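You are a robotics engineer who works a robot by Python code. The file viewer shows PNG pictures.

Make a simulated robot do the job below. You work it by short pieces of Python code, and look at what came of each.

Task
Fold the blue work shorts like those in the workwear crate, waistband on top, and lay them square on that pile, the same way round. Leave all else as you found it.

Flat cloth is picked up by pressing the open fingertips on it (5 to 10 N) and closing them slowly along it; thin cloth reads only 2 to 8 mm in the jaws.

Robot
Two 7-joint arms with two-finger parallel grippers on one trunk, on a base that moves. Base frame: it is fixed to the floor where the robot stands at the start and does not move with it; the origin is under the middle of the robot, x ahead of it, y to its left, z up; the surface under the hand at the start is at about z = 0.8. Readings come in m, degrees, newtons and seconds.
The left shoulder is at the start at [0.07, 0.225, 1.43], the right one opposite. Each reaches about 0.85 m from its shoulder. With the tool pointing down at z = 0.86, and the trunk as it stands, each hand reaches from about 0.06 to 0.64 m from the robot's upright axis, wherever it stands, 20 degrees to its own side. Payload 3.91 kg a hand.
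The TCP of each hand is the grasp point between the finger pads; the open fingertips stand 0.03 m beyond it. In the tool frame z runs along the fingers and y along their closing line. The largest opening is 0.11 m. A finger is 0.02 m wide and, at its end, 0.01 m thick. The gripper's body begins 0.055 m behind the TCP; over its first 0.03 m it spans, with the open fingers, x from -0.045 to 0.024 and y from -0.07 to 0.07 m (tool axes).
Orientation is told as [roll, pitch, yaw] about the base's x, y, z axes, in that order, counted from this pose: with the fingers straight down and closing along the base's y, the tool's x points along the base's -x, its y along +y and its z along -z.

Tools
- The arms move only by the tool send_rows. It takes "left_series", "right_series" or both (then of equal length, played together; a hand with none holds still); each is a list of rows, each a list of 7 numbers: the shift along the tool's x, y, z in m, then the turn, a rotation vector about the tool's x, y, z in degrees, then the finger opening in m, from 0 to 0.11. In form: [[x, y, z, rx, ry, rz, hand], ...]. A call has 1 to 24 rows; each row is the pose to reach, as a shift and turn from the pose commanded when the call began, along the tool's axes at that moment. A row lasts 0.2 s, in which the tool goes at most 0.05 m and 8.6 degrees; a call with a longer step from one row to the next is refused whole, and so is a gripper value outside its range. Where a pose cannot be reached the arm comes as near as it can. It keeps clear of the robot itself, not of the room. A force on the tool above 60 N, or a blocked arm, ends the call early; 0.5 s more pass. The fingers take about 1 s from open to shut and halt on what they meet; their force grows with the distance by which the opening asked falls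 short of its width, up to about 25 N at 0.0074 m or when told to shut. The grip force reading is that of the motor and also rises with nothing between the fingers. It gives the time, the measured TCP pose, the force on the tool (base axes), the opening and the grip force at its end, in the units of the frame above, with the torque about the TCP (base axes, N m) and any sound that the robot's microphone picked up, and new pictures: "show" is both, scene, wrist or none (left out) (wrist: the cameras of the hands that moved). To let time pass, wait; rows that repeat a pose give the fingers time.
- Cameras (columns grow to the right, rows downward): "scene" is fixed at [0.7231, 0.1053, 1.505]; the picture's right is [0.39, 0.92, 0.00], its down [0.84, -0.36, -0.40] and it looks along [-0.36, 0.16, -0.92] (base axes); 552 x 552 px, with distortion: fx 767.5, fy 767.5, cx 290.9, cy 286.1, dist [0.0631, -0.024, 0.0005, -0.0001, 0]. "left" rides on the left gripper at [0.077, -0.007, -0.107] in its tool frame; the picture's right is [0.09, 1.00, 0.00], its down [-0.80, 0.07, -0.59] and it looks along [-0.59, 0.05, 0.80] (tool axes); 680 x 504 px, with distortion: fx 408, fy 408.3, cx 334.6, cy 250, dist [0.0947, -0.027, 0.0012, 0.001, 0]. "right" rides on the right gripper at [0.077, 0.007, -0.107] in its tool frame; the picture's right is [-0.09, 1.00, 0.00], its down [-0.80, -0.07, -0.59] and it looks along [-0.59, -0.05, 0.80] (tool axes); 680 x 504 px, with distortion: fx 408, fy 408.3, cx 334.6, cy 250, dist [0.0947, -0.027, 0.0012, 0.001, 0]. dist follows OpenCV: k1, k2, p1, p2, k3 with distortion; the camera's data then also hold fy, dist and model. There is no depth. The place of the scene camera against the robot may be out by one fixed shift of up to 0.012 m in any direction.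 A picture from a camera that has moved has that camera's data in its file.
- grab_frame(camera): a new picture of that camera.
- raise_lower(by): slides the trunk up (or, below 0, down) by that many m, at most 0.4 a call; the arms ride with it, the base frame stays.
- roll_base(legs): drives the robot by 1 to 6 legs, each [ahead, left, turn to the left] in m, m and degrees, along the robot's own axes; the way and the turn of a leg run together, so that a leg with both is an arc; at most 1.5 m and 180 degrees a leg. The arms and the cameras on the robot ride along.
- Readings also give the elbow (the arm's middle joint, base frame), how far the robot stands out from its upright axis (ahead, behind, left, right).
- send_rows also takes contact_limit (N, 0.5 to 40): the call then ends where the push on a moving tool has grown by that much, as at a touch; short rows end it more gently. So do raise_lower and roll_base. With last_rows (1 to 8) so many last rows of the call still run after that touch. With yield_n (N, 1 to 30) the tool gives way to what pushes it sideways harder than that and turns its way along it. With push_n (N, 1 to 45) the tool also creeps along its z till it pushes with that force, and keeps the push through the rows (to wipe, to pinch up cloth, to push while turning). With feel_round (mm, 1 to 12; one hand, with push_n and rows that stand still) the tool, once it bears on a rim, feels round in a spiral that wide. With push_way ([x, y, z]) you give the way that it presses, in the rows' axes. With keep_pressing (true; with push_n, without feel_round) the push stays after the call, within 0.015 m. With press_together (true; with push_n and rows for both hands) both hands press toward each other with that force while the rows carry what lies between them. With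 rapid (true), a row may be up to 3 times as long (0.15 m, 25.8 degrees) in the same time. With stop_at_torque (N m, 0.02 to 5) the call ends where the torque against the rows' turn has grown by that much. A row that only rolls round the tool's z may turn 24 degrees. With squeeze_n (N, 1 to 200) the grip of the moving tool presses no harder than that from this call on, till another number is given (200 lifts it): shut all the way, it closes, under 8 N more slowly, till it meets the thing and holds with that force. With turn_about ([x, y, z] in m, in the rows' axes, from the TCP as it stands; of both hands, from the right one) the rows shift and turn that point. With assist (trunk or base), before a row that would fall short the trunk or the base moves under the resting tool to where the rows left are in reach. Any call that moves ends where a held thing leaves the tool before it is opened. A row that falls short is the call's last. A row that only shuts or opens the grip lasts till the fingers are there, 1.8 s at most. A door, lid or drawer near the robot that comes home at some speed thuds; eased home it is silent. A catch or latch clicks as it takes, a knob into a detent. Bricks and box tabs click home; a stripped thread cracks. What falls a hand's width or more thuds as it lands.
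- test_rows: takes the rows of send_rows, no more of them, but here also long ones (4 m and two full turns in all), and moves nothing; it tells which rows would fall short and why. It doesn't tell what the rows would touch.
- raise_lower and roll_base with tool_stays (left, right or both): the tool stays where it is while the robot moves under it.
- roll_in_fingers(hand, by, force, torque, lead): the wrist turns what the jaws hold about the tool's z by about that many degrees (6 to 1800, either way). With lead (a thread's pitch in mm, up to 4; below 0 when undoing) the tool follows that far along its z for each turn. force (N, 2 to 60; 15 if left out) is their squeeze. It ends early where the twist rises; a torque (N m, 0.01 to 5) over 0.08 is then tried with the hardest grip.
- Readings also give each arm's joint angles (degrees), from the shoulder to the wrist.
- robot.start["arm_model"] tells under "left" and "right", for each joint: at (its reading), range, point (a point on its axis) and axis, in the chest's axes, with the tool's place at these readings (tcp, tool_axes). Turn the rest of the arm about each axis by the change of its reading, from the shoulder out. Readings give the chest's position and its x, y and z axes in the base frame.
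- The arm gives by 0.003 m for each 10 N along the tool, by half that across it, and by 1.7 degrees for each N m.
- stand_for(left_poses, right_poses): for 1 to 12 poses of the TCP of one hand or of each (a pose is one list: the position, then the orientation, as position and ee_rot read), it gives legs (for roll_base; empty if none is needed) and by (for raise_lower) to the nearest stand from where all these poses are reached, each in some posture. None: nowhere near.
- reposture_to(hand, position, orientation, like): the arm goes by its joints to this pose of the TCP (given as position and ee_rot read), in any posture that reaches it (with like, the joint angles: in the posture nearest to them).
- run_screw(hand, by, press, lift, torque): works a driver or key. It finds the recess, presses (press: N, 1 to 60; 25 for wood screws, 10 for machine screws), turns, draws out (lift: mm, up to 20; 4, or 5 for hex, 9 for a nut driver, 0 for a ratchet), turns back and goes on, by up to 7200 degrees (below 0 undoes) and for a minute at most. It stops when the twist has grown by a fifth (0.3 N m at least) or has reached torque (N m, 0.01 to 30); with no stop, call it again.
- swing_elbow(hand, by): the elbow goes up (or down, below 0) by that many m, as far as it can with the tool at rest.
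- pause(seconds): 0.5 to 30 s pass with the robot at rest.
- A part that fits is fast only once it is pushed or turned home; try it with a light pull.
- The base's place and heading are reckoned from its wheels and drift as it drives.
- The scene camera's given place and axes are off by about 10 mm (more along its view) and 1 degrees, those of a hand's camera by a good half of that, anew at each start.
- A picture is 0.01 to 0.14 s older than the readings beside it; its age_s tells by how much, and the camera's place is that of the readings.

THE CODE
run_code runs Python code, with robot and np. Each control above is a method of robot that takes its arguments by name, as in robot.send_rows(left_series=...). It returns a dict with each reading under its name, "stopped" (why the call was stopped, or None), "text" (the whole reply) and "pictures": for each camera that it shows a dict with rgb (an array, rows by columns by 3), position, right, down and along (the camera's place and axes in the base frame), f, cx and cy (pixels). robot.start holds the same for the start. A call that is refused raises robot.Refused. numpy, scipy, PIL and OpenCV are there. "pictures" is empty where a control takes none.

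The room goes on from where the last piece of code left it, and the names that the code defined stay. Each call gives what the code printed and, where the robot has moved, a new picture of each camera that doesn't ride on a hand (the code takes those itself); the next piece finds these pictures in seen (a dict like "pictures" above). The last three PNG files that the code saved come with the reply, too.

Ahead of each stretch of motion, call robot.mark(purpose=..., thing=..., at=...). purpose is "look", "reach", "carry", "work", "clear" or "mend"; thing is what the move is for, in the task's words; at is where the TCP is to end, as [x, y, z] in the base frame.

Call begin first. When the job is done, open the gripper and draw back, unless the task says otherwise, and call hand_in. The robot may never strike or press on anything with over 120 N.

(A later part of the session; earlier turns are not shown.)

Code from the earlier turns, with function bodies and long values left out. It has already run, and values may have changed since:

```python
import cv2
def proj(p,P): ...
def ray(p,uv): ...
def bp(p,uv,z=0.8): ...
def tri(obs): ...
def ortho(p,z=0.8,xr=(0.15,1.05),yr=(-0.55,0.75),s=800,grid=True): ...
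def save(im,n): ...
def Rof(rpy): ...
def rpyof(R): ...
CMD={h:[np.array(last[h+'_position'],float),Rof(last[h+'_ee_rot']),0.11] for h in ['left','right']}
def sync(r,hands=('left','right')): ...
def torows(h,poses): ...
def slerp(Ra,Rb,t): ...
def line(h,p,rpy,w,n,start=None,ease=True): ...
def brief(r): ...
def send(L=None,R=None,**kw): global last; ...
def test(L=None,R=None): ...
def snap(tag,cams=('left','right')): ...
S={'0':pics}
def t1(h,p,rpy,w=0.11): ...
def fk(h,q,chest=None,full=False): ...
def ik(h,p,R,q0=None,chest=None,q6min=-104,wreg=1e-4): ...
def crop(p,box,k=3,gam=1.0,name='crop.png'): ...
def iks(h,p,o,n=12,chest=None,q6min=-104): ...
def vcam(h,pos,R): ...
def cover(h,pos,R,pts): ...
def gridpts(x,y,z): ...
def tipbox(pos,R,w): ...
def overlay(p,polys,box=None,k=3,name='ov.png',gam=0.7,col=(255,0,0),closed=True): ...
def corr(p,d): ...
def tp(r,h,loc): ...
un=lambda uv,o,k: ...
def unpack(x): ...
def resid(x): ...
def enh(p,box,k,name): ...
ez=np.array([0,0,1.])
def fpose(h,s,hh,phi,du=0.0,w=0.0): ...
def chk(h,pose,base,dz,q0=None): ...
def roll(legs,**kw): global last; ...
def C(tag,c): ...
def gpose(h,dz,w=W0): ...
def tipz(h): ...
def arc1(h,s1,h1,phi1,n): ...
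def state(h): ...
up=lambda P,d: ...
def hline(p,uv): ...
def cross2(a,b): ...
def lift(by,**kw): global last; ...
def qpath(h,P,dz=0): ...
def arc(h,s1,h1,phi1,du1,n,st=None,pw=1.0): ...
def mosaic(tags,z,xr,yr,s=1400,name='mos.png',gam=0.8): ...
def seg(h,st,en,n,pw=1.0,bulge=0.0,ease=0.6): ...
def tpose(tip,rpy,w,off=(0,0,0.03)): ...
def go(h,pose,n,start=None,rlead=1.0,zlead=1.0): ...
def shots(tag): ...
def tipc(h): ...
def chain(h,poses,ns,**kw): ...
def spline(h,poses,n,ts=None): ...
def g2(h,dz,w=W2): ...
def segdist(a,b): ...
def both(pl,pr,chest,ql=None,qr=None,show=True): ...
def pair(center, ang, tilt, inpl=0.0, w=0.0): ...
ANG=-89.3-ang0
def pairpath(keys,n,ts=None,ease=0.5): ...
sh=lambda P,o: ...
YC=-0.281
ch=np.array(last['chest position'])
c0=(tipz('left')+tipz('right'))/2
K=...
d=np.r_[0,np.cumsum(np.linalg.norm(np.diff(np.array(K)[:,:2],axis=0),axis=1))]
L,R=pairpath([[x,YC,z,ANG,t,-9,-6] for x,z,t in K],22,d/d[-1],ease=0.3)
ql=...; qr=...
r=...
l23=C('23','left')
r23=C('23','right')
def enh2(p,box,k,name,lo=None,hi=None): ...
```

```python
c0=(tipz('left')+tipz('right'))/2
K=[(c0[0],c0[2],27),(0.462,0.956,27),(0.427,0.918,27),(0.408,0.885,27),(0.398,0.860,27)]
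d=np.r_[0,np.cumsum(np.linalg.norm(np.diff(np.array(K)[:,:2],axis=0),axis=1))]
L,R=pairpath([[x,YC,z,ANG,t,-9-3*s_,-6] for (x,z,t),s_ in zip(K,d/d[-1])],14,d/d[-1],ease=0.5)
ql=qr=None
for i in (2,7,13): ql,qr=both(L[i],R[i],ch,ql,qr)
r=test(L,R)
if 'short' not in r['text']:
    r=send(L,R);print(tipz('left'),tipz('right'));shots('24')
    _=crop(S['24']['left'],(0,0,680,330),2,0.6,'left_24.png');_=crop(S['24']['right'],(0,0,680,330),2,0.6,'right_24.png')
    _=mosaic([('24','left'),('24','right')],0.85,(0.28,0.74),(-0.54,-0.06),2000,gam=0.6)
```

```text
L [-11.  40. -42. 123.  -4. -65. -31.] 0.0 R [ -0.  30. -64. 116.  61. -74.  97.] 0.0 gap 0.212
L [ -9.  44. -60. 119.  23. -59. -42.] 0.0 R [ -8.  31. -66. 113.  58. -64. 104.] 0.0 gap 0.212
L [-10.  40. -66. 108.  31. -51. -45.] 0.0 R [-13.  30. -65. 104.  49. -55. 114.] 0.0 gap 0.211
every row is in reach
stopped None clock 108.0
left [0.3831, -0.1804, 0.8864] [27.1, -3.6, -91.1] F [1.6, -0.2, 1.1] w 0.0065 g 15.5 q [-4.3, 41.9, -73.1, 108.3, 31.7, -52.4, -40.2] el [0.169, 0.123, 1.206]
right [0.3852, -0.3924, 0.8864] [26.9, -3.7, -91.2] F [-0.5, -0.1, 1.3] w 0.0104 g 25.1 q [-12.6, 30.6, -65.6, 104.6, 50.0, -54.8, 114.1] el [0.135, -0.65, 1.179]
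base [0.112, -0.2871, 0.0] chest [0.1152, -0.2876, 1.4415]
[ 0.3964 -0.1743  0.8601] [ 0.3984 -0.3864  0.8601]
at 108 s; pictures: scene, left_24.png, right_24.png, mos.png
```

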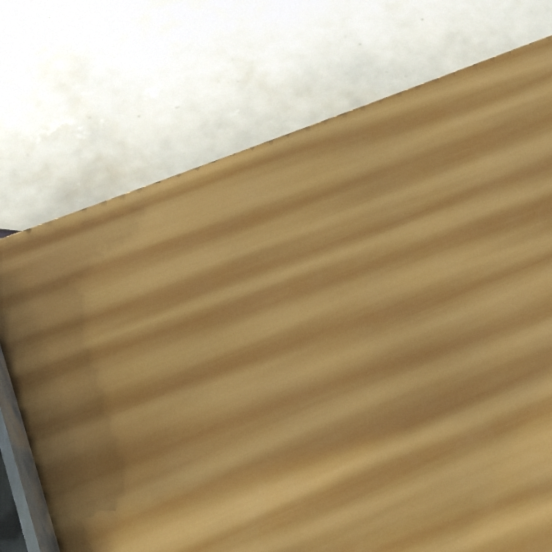

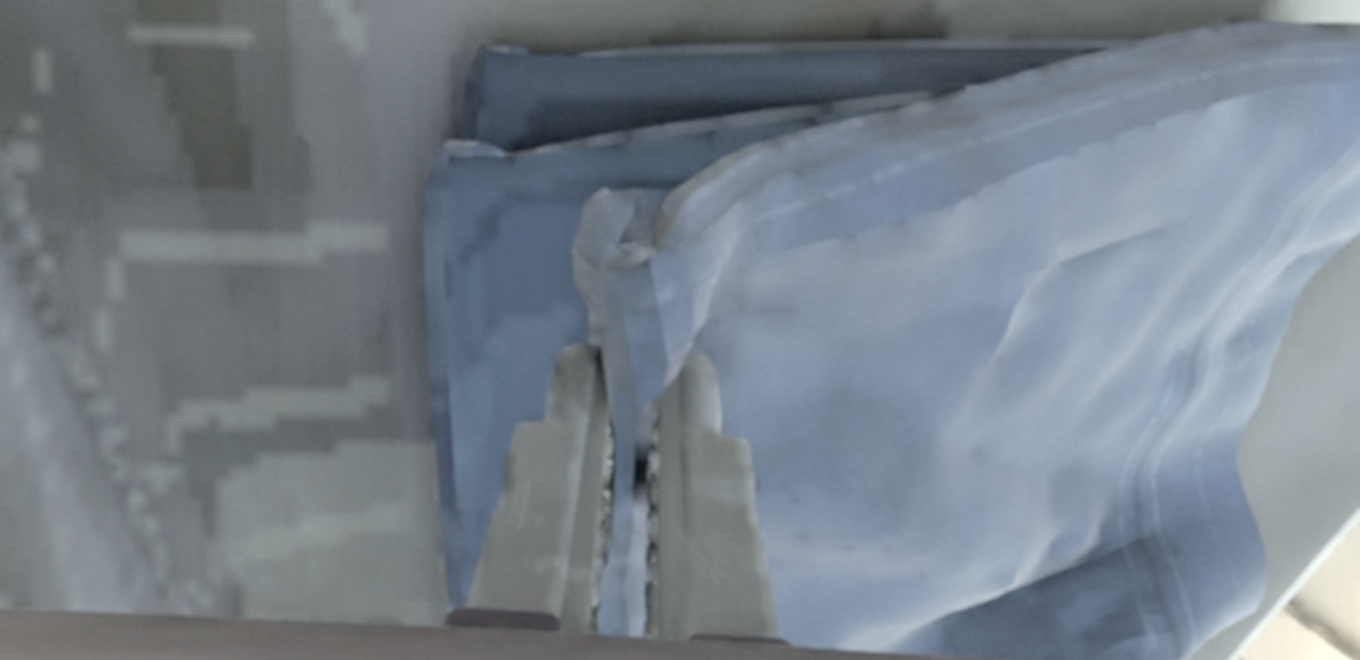

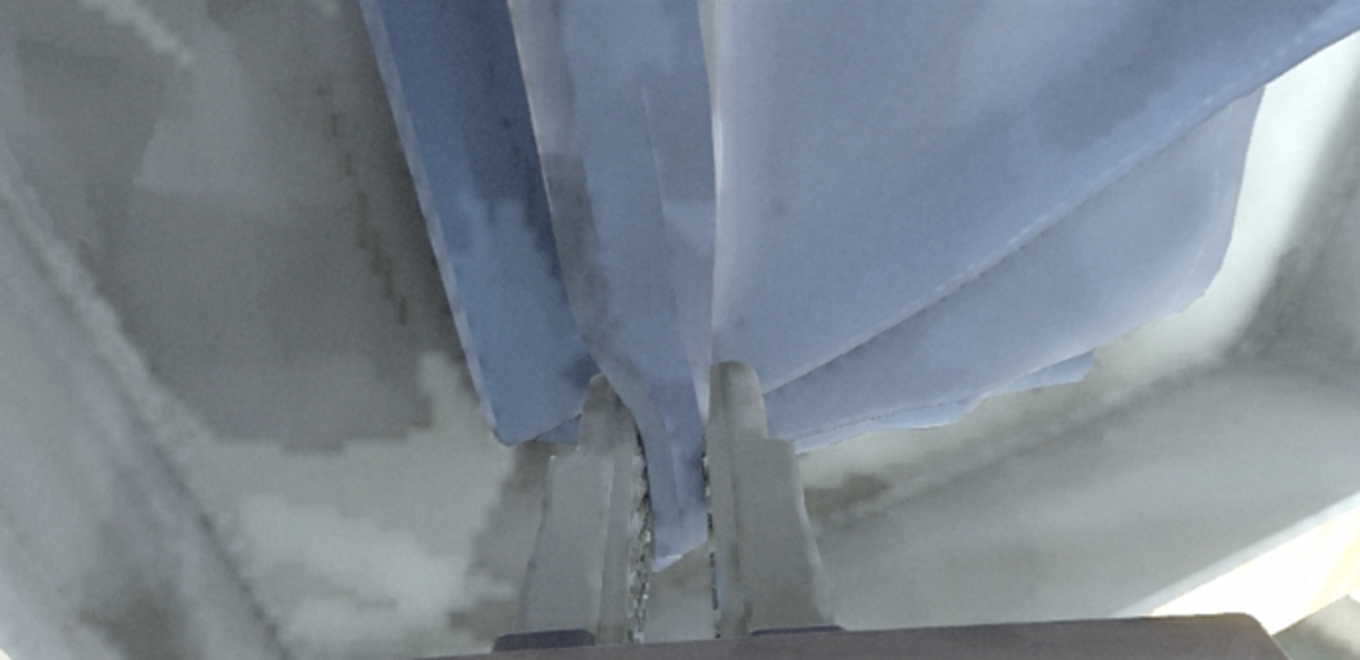

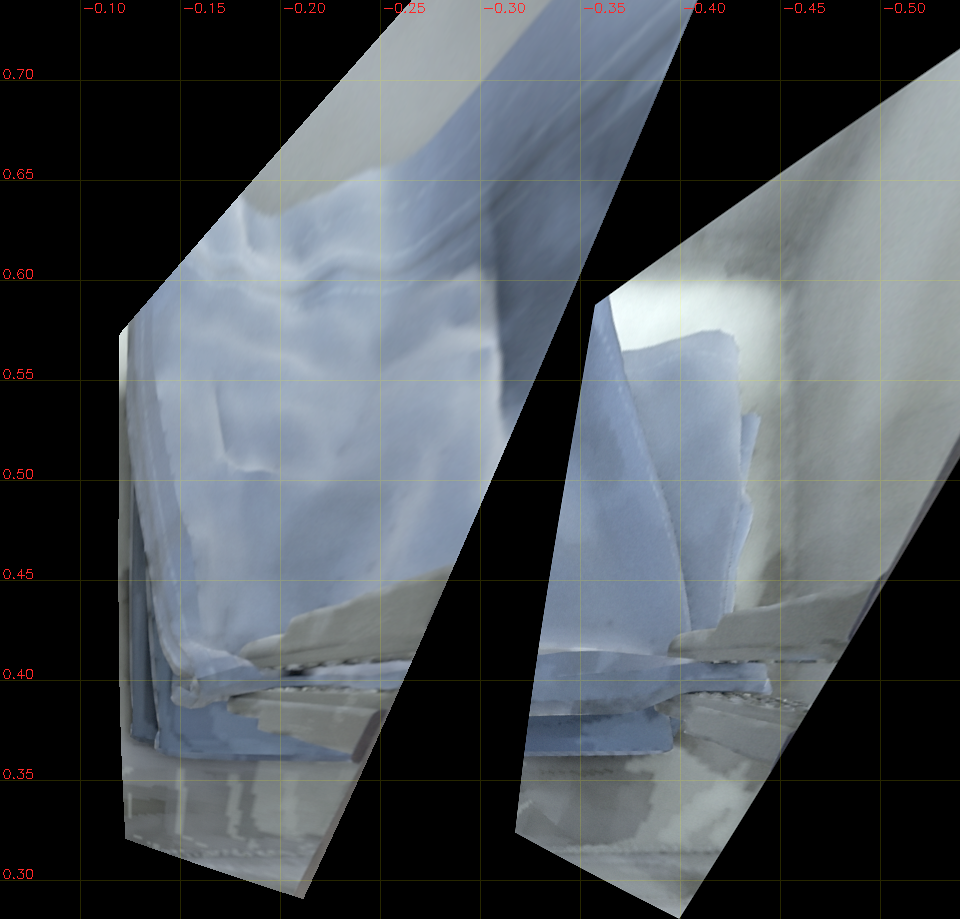

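```python
P={}
VIEW={'left':tpose([0.49,-0.115,1.01],[12,-12,-88],0.11),'right':tpose([0.385,-0.37,0.985],[0,-8,-10],0.11)}
for h in ('left','right'):
    p0,Rc,_=CMD[h];back=np.array([-1.,0,0]);ax=-Rc[:,2]
    a=[(p0+back*0.002-ez*0.002,Rc,0.02),(p0+back*0.006-ez*0.002,Rc,0.035),(p0+back*0.010,Rc,0.05),(p0+back*0.012+ez*0.006,Rc,0.055),(p0+back*0.018+ez*0.022,Rc,0.055),(p0+back*0.022+ez*0.045,Rc,0.06),(p0+back*0.022+ez*0.07,Rc,0.065)]
    P[h]=a+go(h,VIEW[h],14,start=a[-1],zlead=0.8)
ql=qr=None
for i in (3,6,10,14,17,20): ql,qr=both(P['left'][i],P['right'][i],ch,ql,qr)
r=test(P['left'],P['right'])
if 'short' not in r['text']:
    robot.mark(purpose='clear',thing='folded blue work shorts on the pile',at=[float(x) for x in VIEW['right'][0]])
    r=send(P['left'],P['right']);shots('25')
    _=crop(S['25']['left'],(0,0,680,330),2,0.7,'left_25.png');_=crop(S['25']['right'],(0,0,680,330),2,0.7,'right_25.png')
    a=mosaic([('25','left')],0.845,(0.30,0.74),(-0.52,-0.06),1600,gam=0.7);b=mosaic([('25','right')],0.845,(0.30,0.74),(-0.52,-0.06),1600,gam=0.7);save(np.hstack([a,b]),'mos.png')
```

```text
L [ -5.  43. -74. 110.  35. -53. -42.] 0.0 R [-13.  31. -67. 106.  53. -55. 112.] 0.0 gap 0.21
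L [ -4.  47. -79. 123.  48. -59. -52.] 0.0 R [-14.  30. -71. 117.  74. -58.  92.] 0.0 gap 0.21
L [-20.  48. -48. 129.  14. -63. -38.] 0.0 R [ -8.  34. -74. 122.  71. -68.  77.] 0.0 gap 0.225
L [-36.   4.  -5. 130. -22. -73. -60.] 0.0 R [ -5.  36. -70. 126.  56. -80.  60.] 0.0 gap 0.248
L [-28. -17.   8. 127. -27. -85. -77.] 0.0 R [ -4.  34. -65. 127.  48. -89.  45.] 0.0 gap 0.267
L [-20. -23.  13. 125. -26. -92. -83.] 0.0 R [ -3.  32. -64. 126.  43. -96.  35.] 0.0 gap 0.268
every row is in reach
stopped None clock 114.7
left [0.4831, -0.1083, 1.0377] [12.1, -11.9, -87.9] F [-0.2, -0.3, 2.1] w 0.11 g 0.1 q [14.9, 53.3, -36.5, 121.3, -74.3, -39.2, 39.3] el [0.245, 0.171, 1.264]
right [0.3807, -0.3679, 1.015] [-0.1, -8.1, -10.0] F [-0.5, -0.9, -2.0] w 0.1094 g 0.0 q [-5.0, 33.0, -60.9, 127.5, 36.9, -94.7, 39.2] el [0.172, -0.662, 1.181]
base [0.112, -0.2871, 0.0] chest [0.1166, -0.2869, 1.4418]
at 115 s; pictures: scene, left_25.png, right_25.png, mos.png
```

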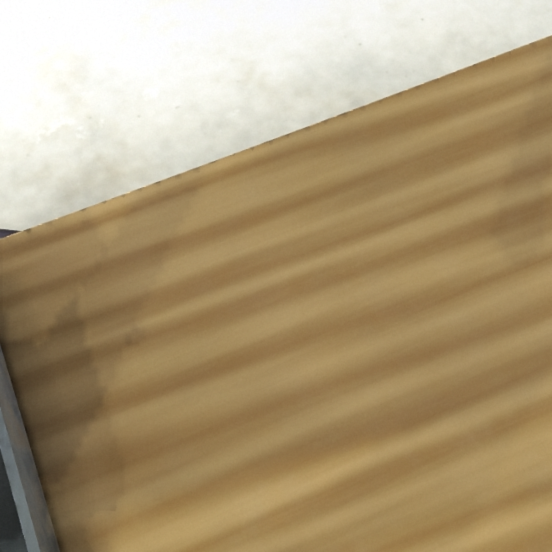

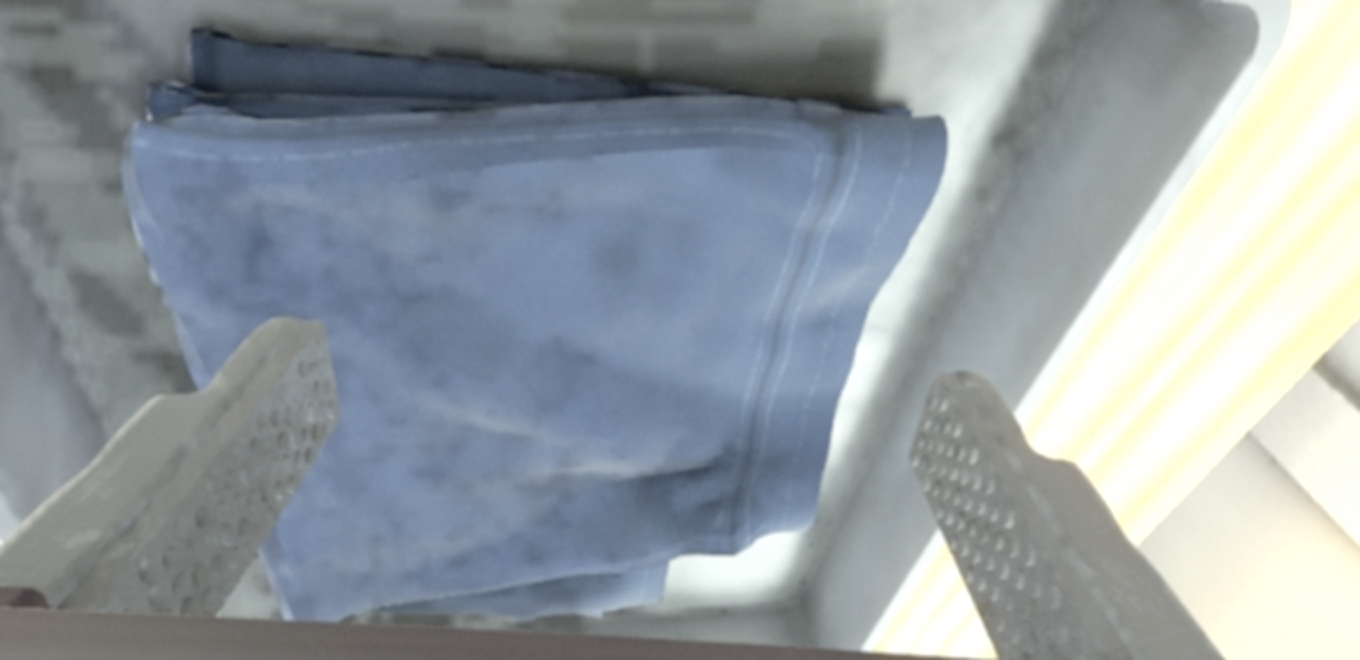

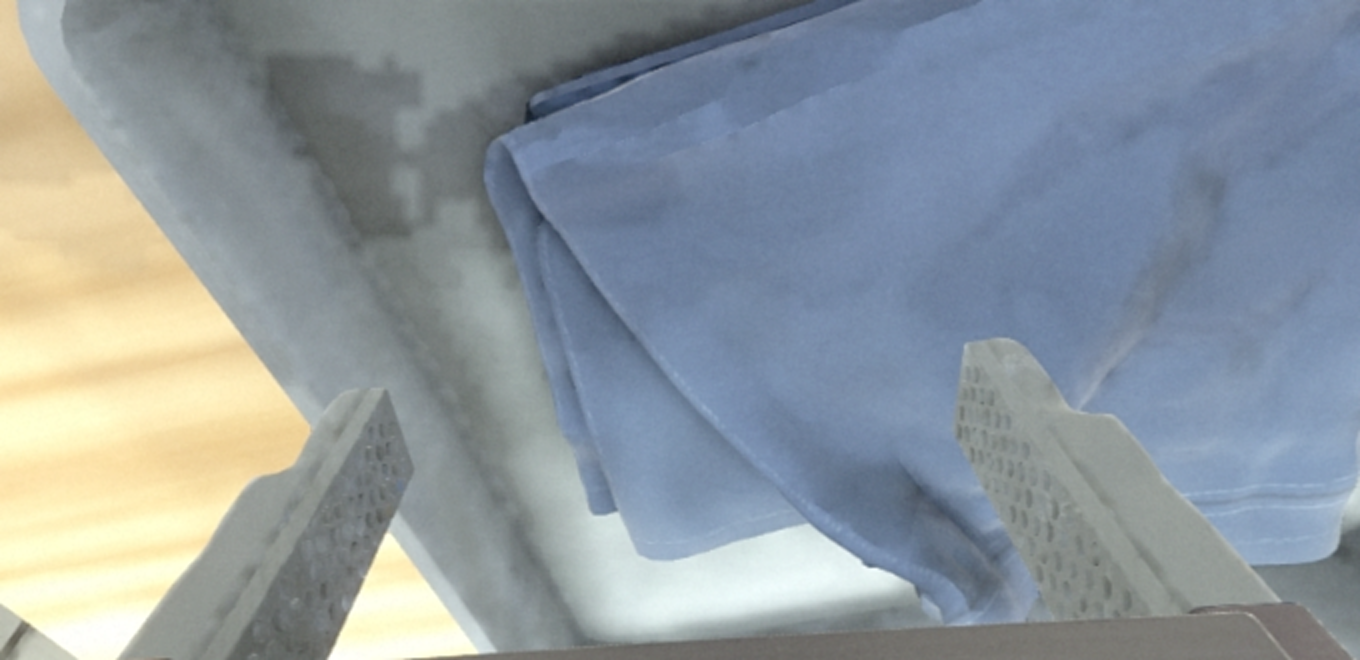

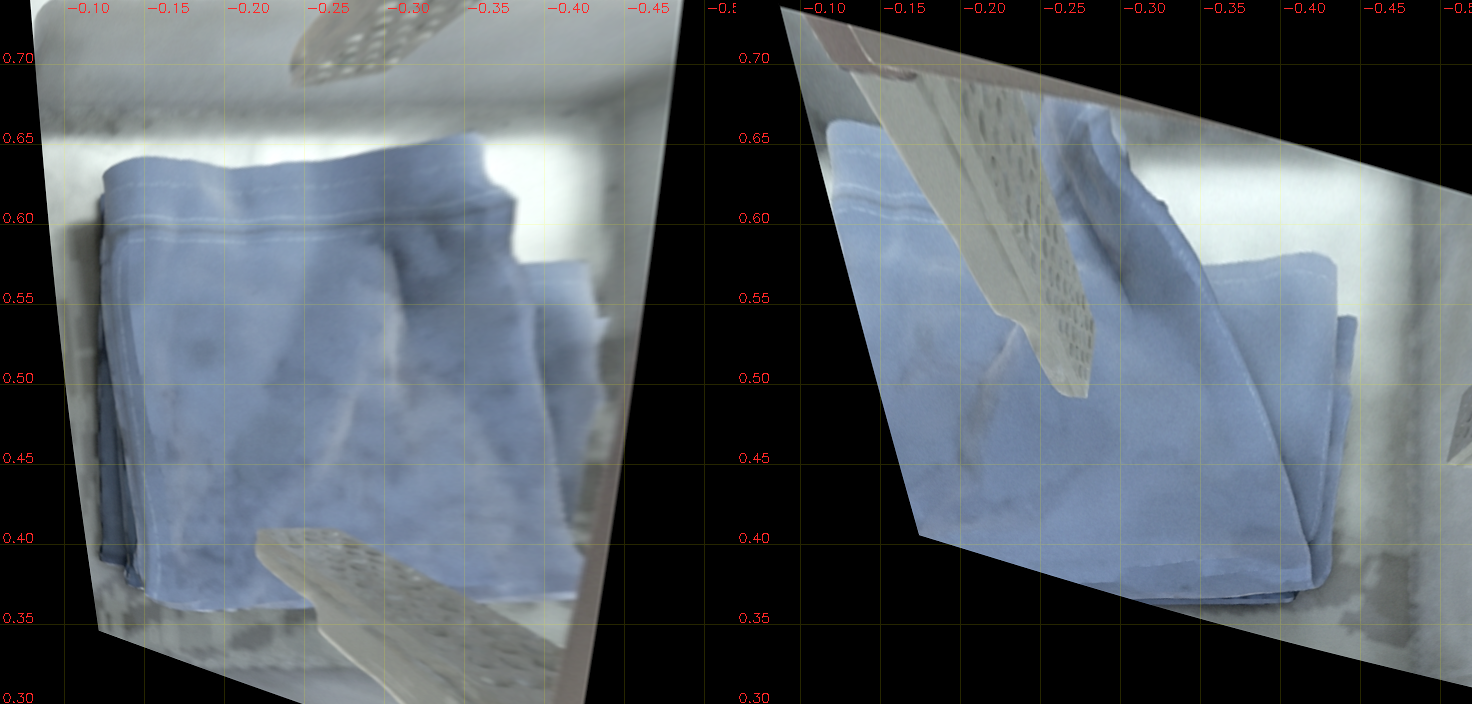

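```python
l25=C('25','left');r25=C('25','right')
pts={'waist corner':(407,263),'seam end':(367,277),'seam mid':(386,180),'waist left':(468,60),'seam left':(420,62),'hip':(250,292),'hem corner':(334,283),'fold right':(146,308),'dent':(340,235)}
polys=[]
for n_,uv in pts.items():
    P_=np.array([bp(l25,[uv],z)[0] for z in np.arange(0.83,0.921,0.01)]);polys+= [p[None] for p in P_]
    print(n_,P_[[1,3,5,7]].round(3).tolist())
_=overlay(r25,polys,(340,160,680,330),4,'ov0.png',0.7)
enh2(r25,(400,200,540,325),7,'c1.png');enh2(l25,(280,190,440,320),6,'c2.png')
```

```text
waist corner [[0.663, -0.365, 0.84], [0.648, -0.34, 0.86], [0.634, -0.315, 0.88], [0.619, -0.29, 0.9]]
seam end [[0.618, -0.389, 0.84], [0.607, -0.362, 0.86], [0.595, -0.335, 0.88], [0.584, -0.309, 0.9]]
seam mid [[0.601, -0.24, 0.84], [0.591, -0.224, 0.86], [0.58, -0.207, 0.88], [0.57, -0.191, 0.9]]
waist left [[0.633, -0.128, 0.84], [0.621, -0.12, 0.86], [0.608, -0.111, 0.88], [0.596, -0.103, 0.9]]
seam left [[0.596, -0.132, 0.84], [0.586, -0.123, 0.86], [0.576, -0.115, 0.88], [0.566, -0.106, 0.9]]
hip [[0.48, -0.406, 0.84], [0.478, -0.378, 0.86], [0.476, -0.35, 0.88], [0.474, -0.323, 0.9]]
hem corner [[0.579, -0.398, 0.84], [0.57, -0.37, 0.86], [0.561, -0.343, 0.88], [0.552, -0.316, 0.9]]
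fold right [[0.369, -0.424, 0.84], [0.375, -0.395, 0.86], [0.381, -0.366, 0.88], [0.387, -0.337, 0.9]]
dent [[0.57, -0.313, 0.84], [0.562, -0.292, 0.86], [0.554, -0.271, 0.88], [0.546, -0.249, 0.9]]
at 115 s; pictures: ov0.png, c1.png, c2.png
```

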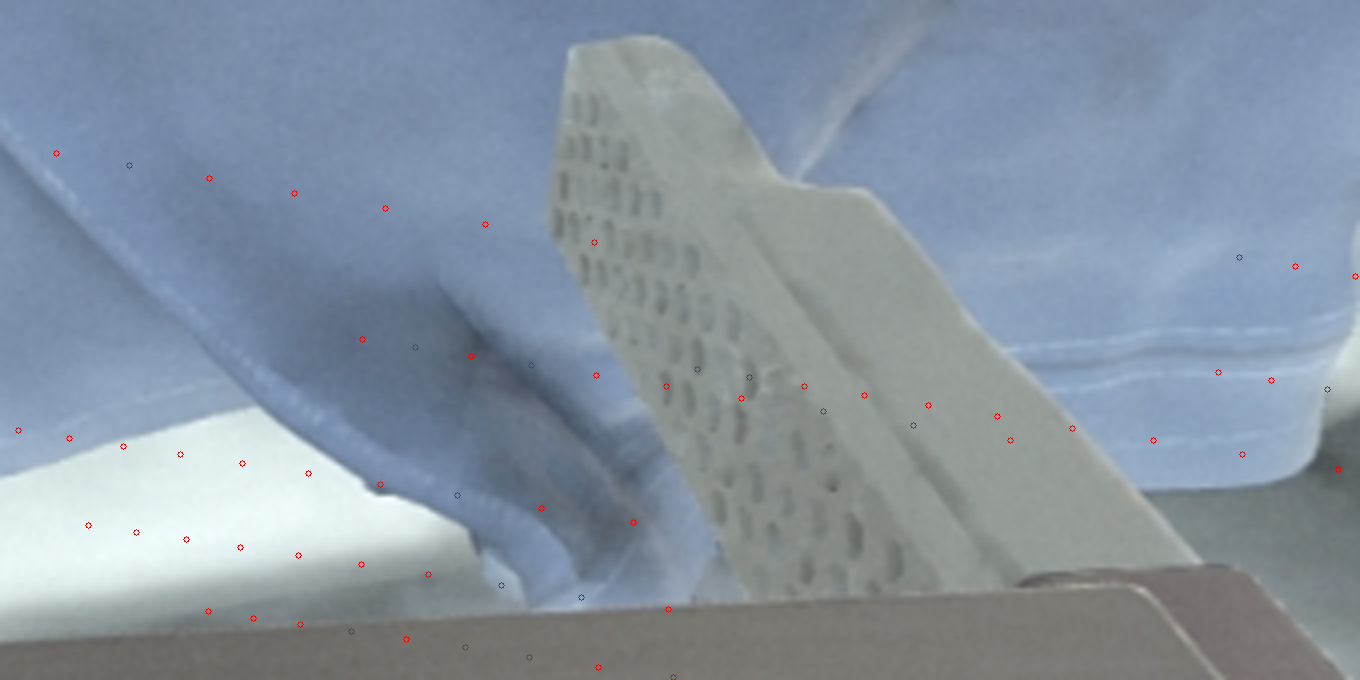

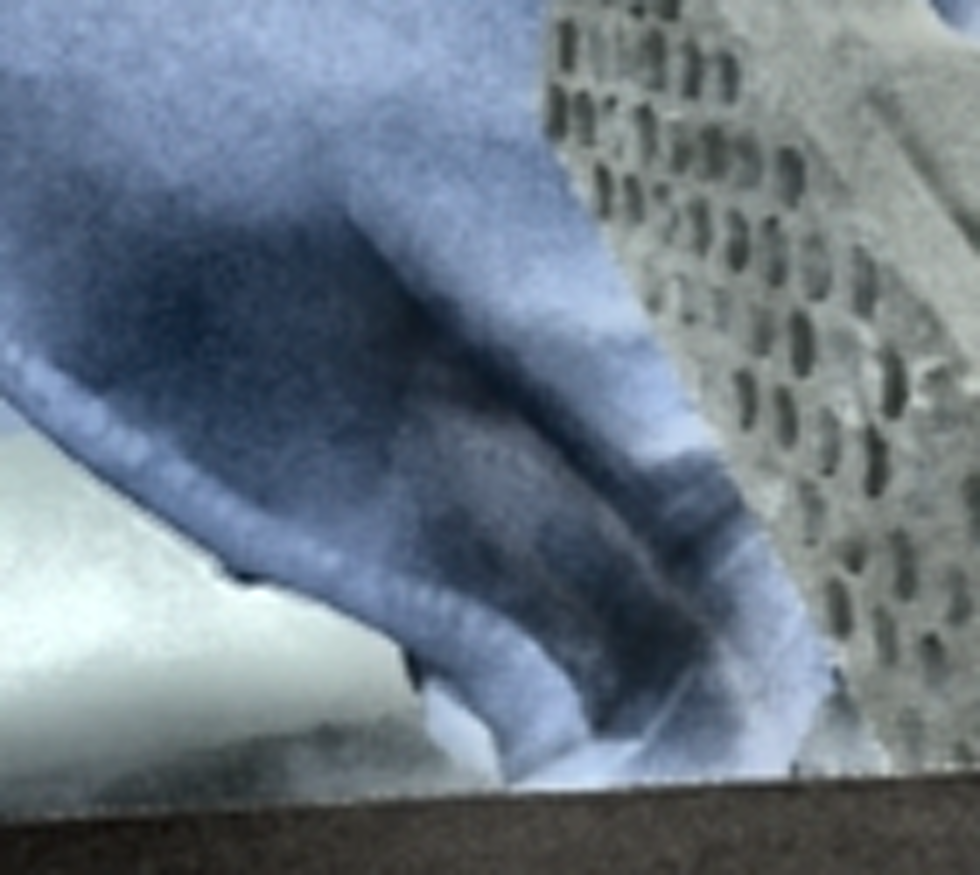

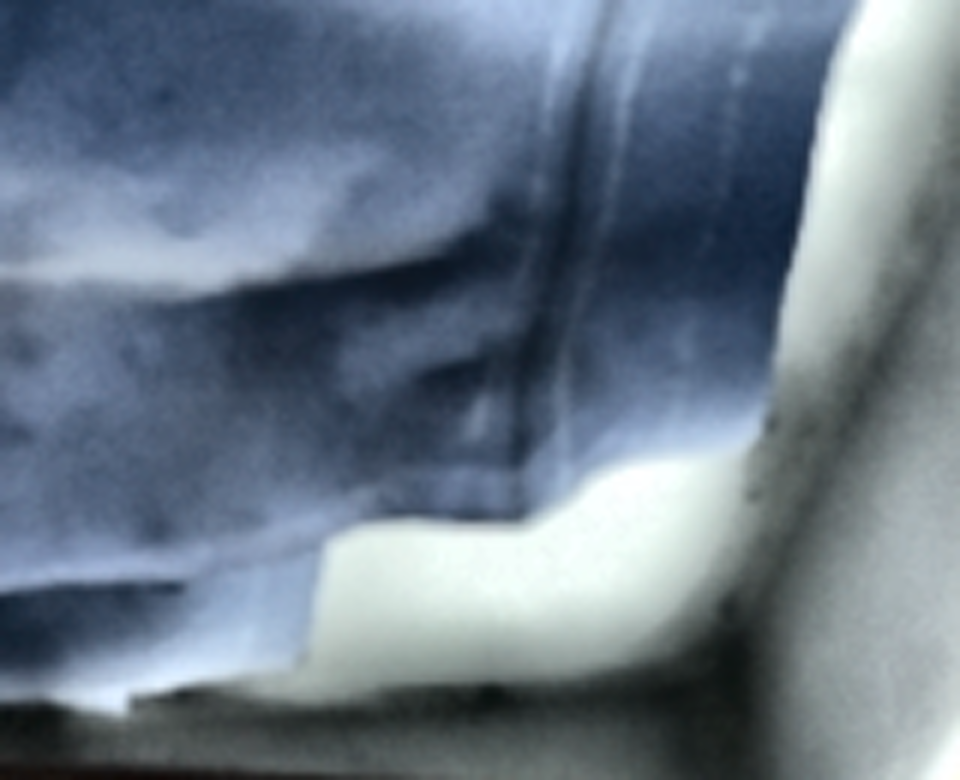

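```python
dd=np.array([np.cos(np.radians(-72)),np.sin(np.radians(-72)),0]);Hm=np.array([0.590,-0.281,0.85]);O=[0,-15,-72]
def hp(a,z,w=0.04): return tpose(Hm+dd*a+ez*z,O,w)
LA=spline('left',[hp(-0.045,0.085,0.05),hp(-0.018,0.047),hp(0.012,0.026),hp(0.027,0.010)],14)
LB=[hp(0.031,0.005),hp(0.035,0.001),hp(0.039,-0.003),hp(0.043,-0.006),hp(0.046,-0.008)]
qpath('left',LA)
r=test(LA+LB,None)
if 'short' not in r['text']:
    robot.mark(purpose='mend',thing='raised waistband corner of the blue work shorts',at=[float(x) for x in LB[-1][0]])
    r=send(LA,None)
    if not r['stopped']:
        r=robot.send_rows(left_series=torows('left',LB),contact_limit=5);last=r;sync(r,['left']);brief(r)
    print(tipc('left'));shots('26')
    _=crop(S['26']['left'],(0,0,680,330),2,0.7,'left_26.png');_=crop(S['26']['right'],(0,0,680,330),2,0.7,'right_26.png')
```

```text
left 118,-77,-39 | 113,-79,-39 | 108,-81,-40 | 103,-81,-40 | 97,-81,-41 | 92,-79,-41 | 86,-76,-42 | 82,-72,-41 | 77,-68,-41 | 72,-63,-40 | 68,-60,-39 | 64,-58,-38 | 60,-56,-38 | 57,-54,-37
every row is in reach
stopped None clock 118.0
left [0.5957, -0.2988, 0.8887] [-0.1, -14.9, -72.1] F [0.1, 0.6, 2.5] w 0.0398 g 0.0 q [42.0, 11.1, -68.9, 58.2, -53.8, -31.5, 38.5] el [0.386, -0.022, 1.225]
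right [0.3805, -0.3691, 1.0149] [-0.1, -8.1, -10.0] F [-2.0, -0.1, -0.8] w 0.1094 g 0.0 q [-4.9, 33.2, -61.1, 127.6, 36.9, -94.7, 39.4] el [0.173, -0.662, 1.182]
base [0.112, -0.2871, 0.0] chest [0.1174, -0.2883, 1.4418]
stopped None clock 119.5
left [0.6015, -0.3173, 0.871] [-0.1, -14.9, -72.1] F [-0.5, 1.6, 1.5] w 0.0398 g 0.1 q [42.6, 5.7, -70.2, 49.4, -50.4, -29.6, 35.1] el [0.39, -0.05, 1.226]
right [0.3806, -0.3693, 1.0149] [-0.1, -8.1, -10.0] F [-2.2, 0.0, -0.9] w 0.1094 g 0.0 q [-4.9, 33.2, -61.1, 127.6, 36.9, -94.7, 39.4] el [0.173, -0.662, 1.182]
base [0.112, -0.2871, 0.0] chest [0.1174, -0.2888, 1.4418]
[ 0.6038 -0.3247  0.842 ]
at 120 s; pictures: scene, left_26.png, right_26.png
```

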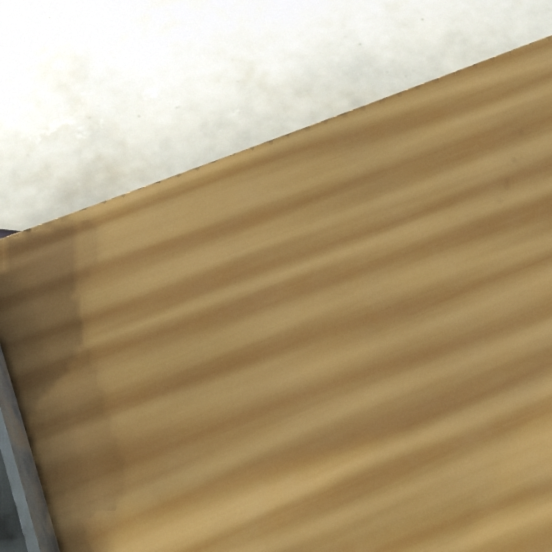

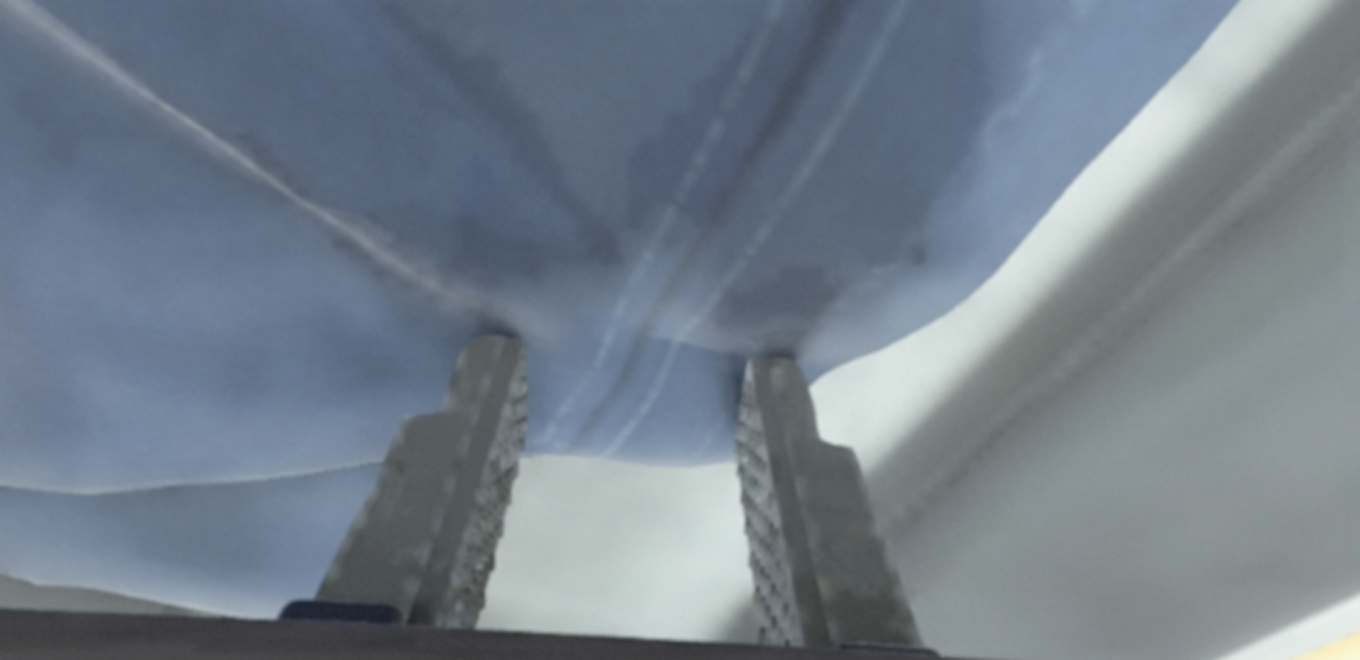

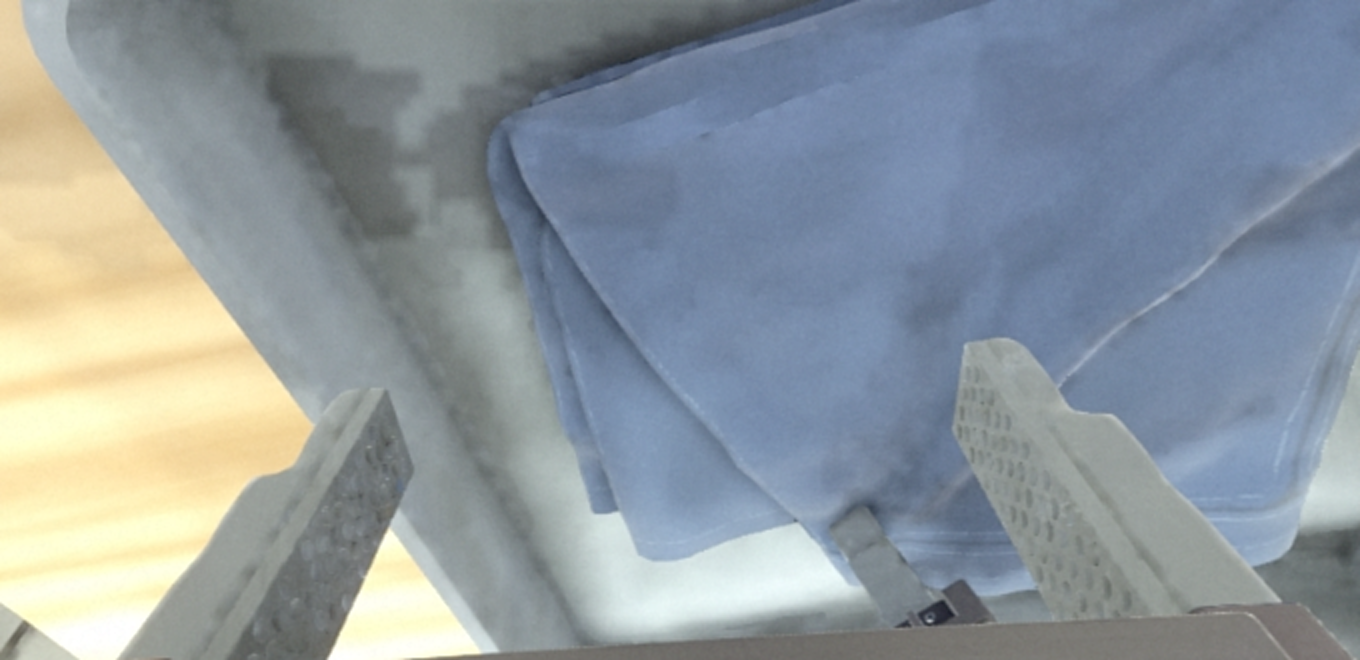

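```python
p0,Rc,w=CMD['left']
L=spline('left',[(p0+ez*0.035+np.array([0,0.003,0]),Rc,0.045),tpose([0.55,-0.22,0.955],[4,-13,-76],0.08),tpose([0.48,-0.11,1.01],[10,-12,-82],0.11)],12)
qpath('left',L)
r=test(L,None)
if 'short' not in r['text']:
    robot.mark(purpose='clear',thing='folded blue work shorts on the pile',at=[float(x) for x in L[-1][0]])
    r=send(L,None);shots('27')
    _=crop(S['27']['left'],(0,0,680,330),2,0.7,'left_27.png');_=crop(S['27']['right'],(0,0,680,330),2,0.7,'right_27.png')
    a=mosaic([('27','left')],0.848,(0.30,0.74),(-0.52,-0.06),1600,gam=0.7);b=mosaic([('27','right')],0.848,(0.30,0.74),(-0.52,-0.06),1600,gam=0.7)
    outline=np.array([[0.369,-0.146],[0.624,-0.141],[0.629,-0.322],[0.589,-0.324],[0.45,-0.391],[0.369,-0.406],[0.45,-0.418],[0.566,-0.423],[0.564,-0.349]])
    for im in (a,b):
        q=np.c_[(-0.06-outline[:,1])*1600,(0.74-outline[:,0])*1600].round().astype(np.int32)
        cv2.polylines(im,[q[:6]],True,(255,0,0),1,cv2.LINE_AA);cv2.polylines(im,[q[5:]],False,(255,0,0),1,cv2.LINE_AA)
    save(np.hstack([a,b]),'mos.png')
```

```text
left 53,-53,-31 | 57,-56,-32 | 63,-60,-34 | 71,-63,-36 | 81,-66,-36 | 90,-69,-36 | 98,-70,-36 | 105,-71,-36 | 111,-71,-36 | 116,-71,-35 | 120,-69,-34 | 123,-67,-34
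every row is in reach
stopped None clock 122.5
left [0.4732, -0.104, 1.038] [10.0, -12.2, -81.7] F [0.8, -0.2, 0.9] w 0.11 g 0.1 q [30.8, 61.6, -56.9, 123.6, -66.6, -33.9, 51.4] el [0.271, 0.194, 1.312]
right [0.3802, -0.3677, 1.0151] [-0.2, -8.1, -10.0] F [-0.9, -0.5, 0.0] w 0.1094 g 0.0 q [-5.0, 33.0, -60.9, 127.5, 36.9, -94.8, 39.2] el [0.172, -0.662, 1.181]
base [0.112, -0.2871, 0.0] chest [0.116, -0.2866, 1.4414]
at 123 s; pictures: scene, left_27.png, right_27.png, mos.png
```

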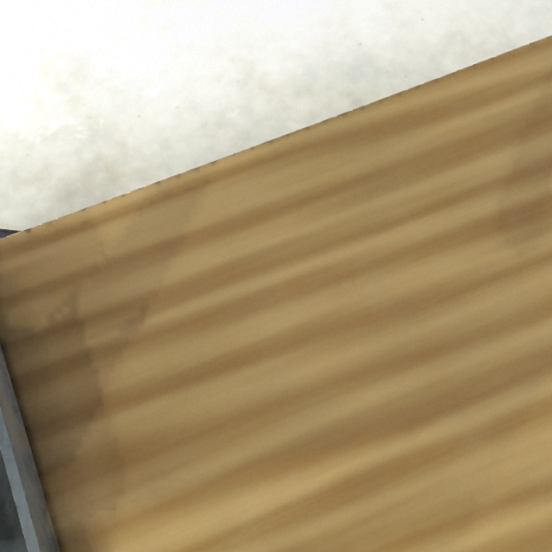

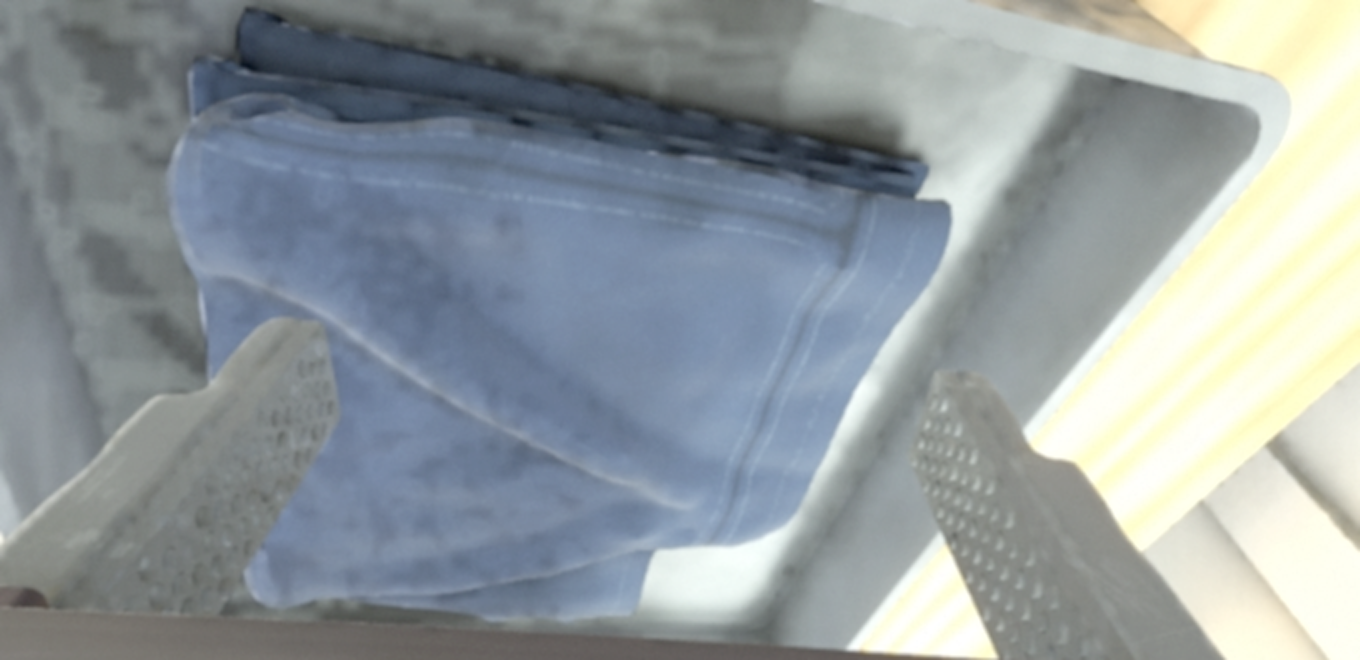

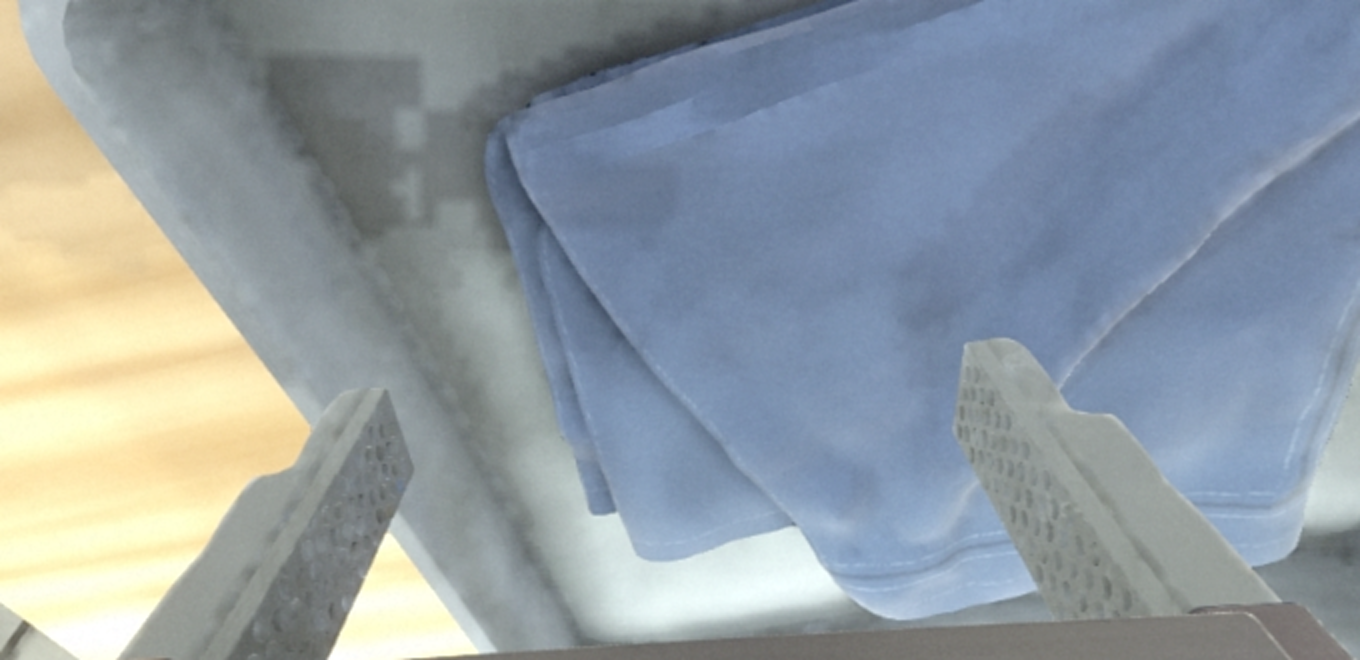

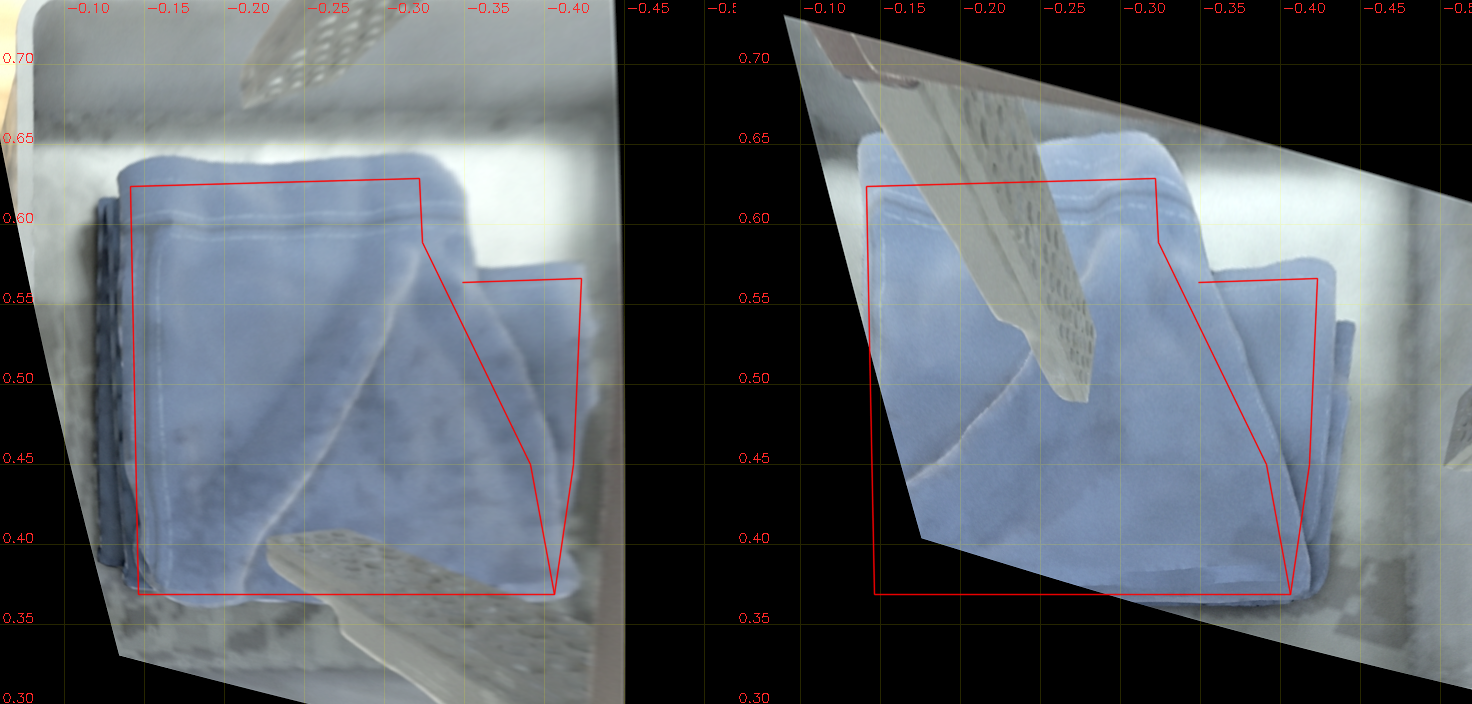

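```python
l27=C('27','left');r27=C('27','right');l26=C('26','left')
def cut(p,uvs,x0):
    out=[]
    for z in (0.85,0.86,0.87,0.88):
        Q=bp(p,uvs,z);o=np.argsort(Q[:,0]);out.append(round(float(np.interp(x0,Q[o,0],Q[o,1])),3))
    return out
for x0 in (0.46,0.50,0.54):
    print(x0,'l27',cut(l27,[(100,134),(160,157),(215,194),(270,222),(345,252)],x0),'r27',cut(r27,[(680,58),(615,103),(590,138),(552,166),(531,190)],x0),'l26',cut(l26,[(5,3),(80,52),(160,105),(240,155)],x0))
print('waist left corner',tri([(l27,(474,103)),(r27,(648,274))]))
print('seam right end',tri([(l27,(356,272)),(r27,(415,286))]))
print('hem corner',tri([(l27,(319,304)),(r27,(321,277))]))
print('fold right corner',tri([(l27,(133,302)),(r27,(254,62))]))
enh2(l27,(60,0,500,320),3,'c1.png');enh2(r27,(230,0,680,320),3,'c2.png')
```

```text
0.46 l27 [-0.261, -0.252, -0.243, -0.234] r27 [-0.199, -0.207, -0.216, -0.226] l26 [-0.289, -0.282, -0.276, -0.269]
0.5 l27 [-0.282, -0.273, -0.264, -0.255] r27 [-0.233, -0.243, -0.252, -0.255] l26 [-0.289, -0.282, -0.276, -0.269]
0.54 l27 [-0.298, -0.289, -0.28, -0.271] r27 [-0.244, -0.248, -0.252, -0.255] l26 [-0.298, -0.29, -0.281, -0.273]
waist left corner (array([ 0.6373, -0.1375,  0.8502]), [array([4.5, 5.5]), array([ 1.3, -6. ])])
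seam right end (array([ 0.6033, -0.3452,  0.8528]), [array([0.2, 0.2]), array([ 0. , -0.3])])
hem corner (array([ 0.585 , -0.436 ,  0.8352]), [array([-0. , -0.1]), array([-0. ,  0.1])])
fold right corner (array([ 0.3708, -0.4167,  0.8484]), [array([-2.2, -1.3]), array([-0.2,  4.5])])
at 123 s; pictures: c1.png, c2.png
```

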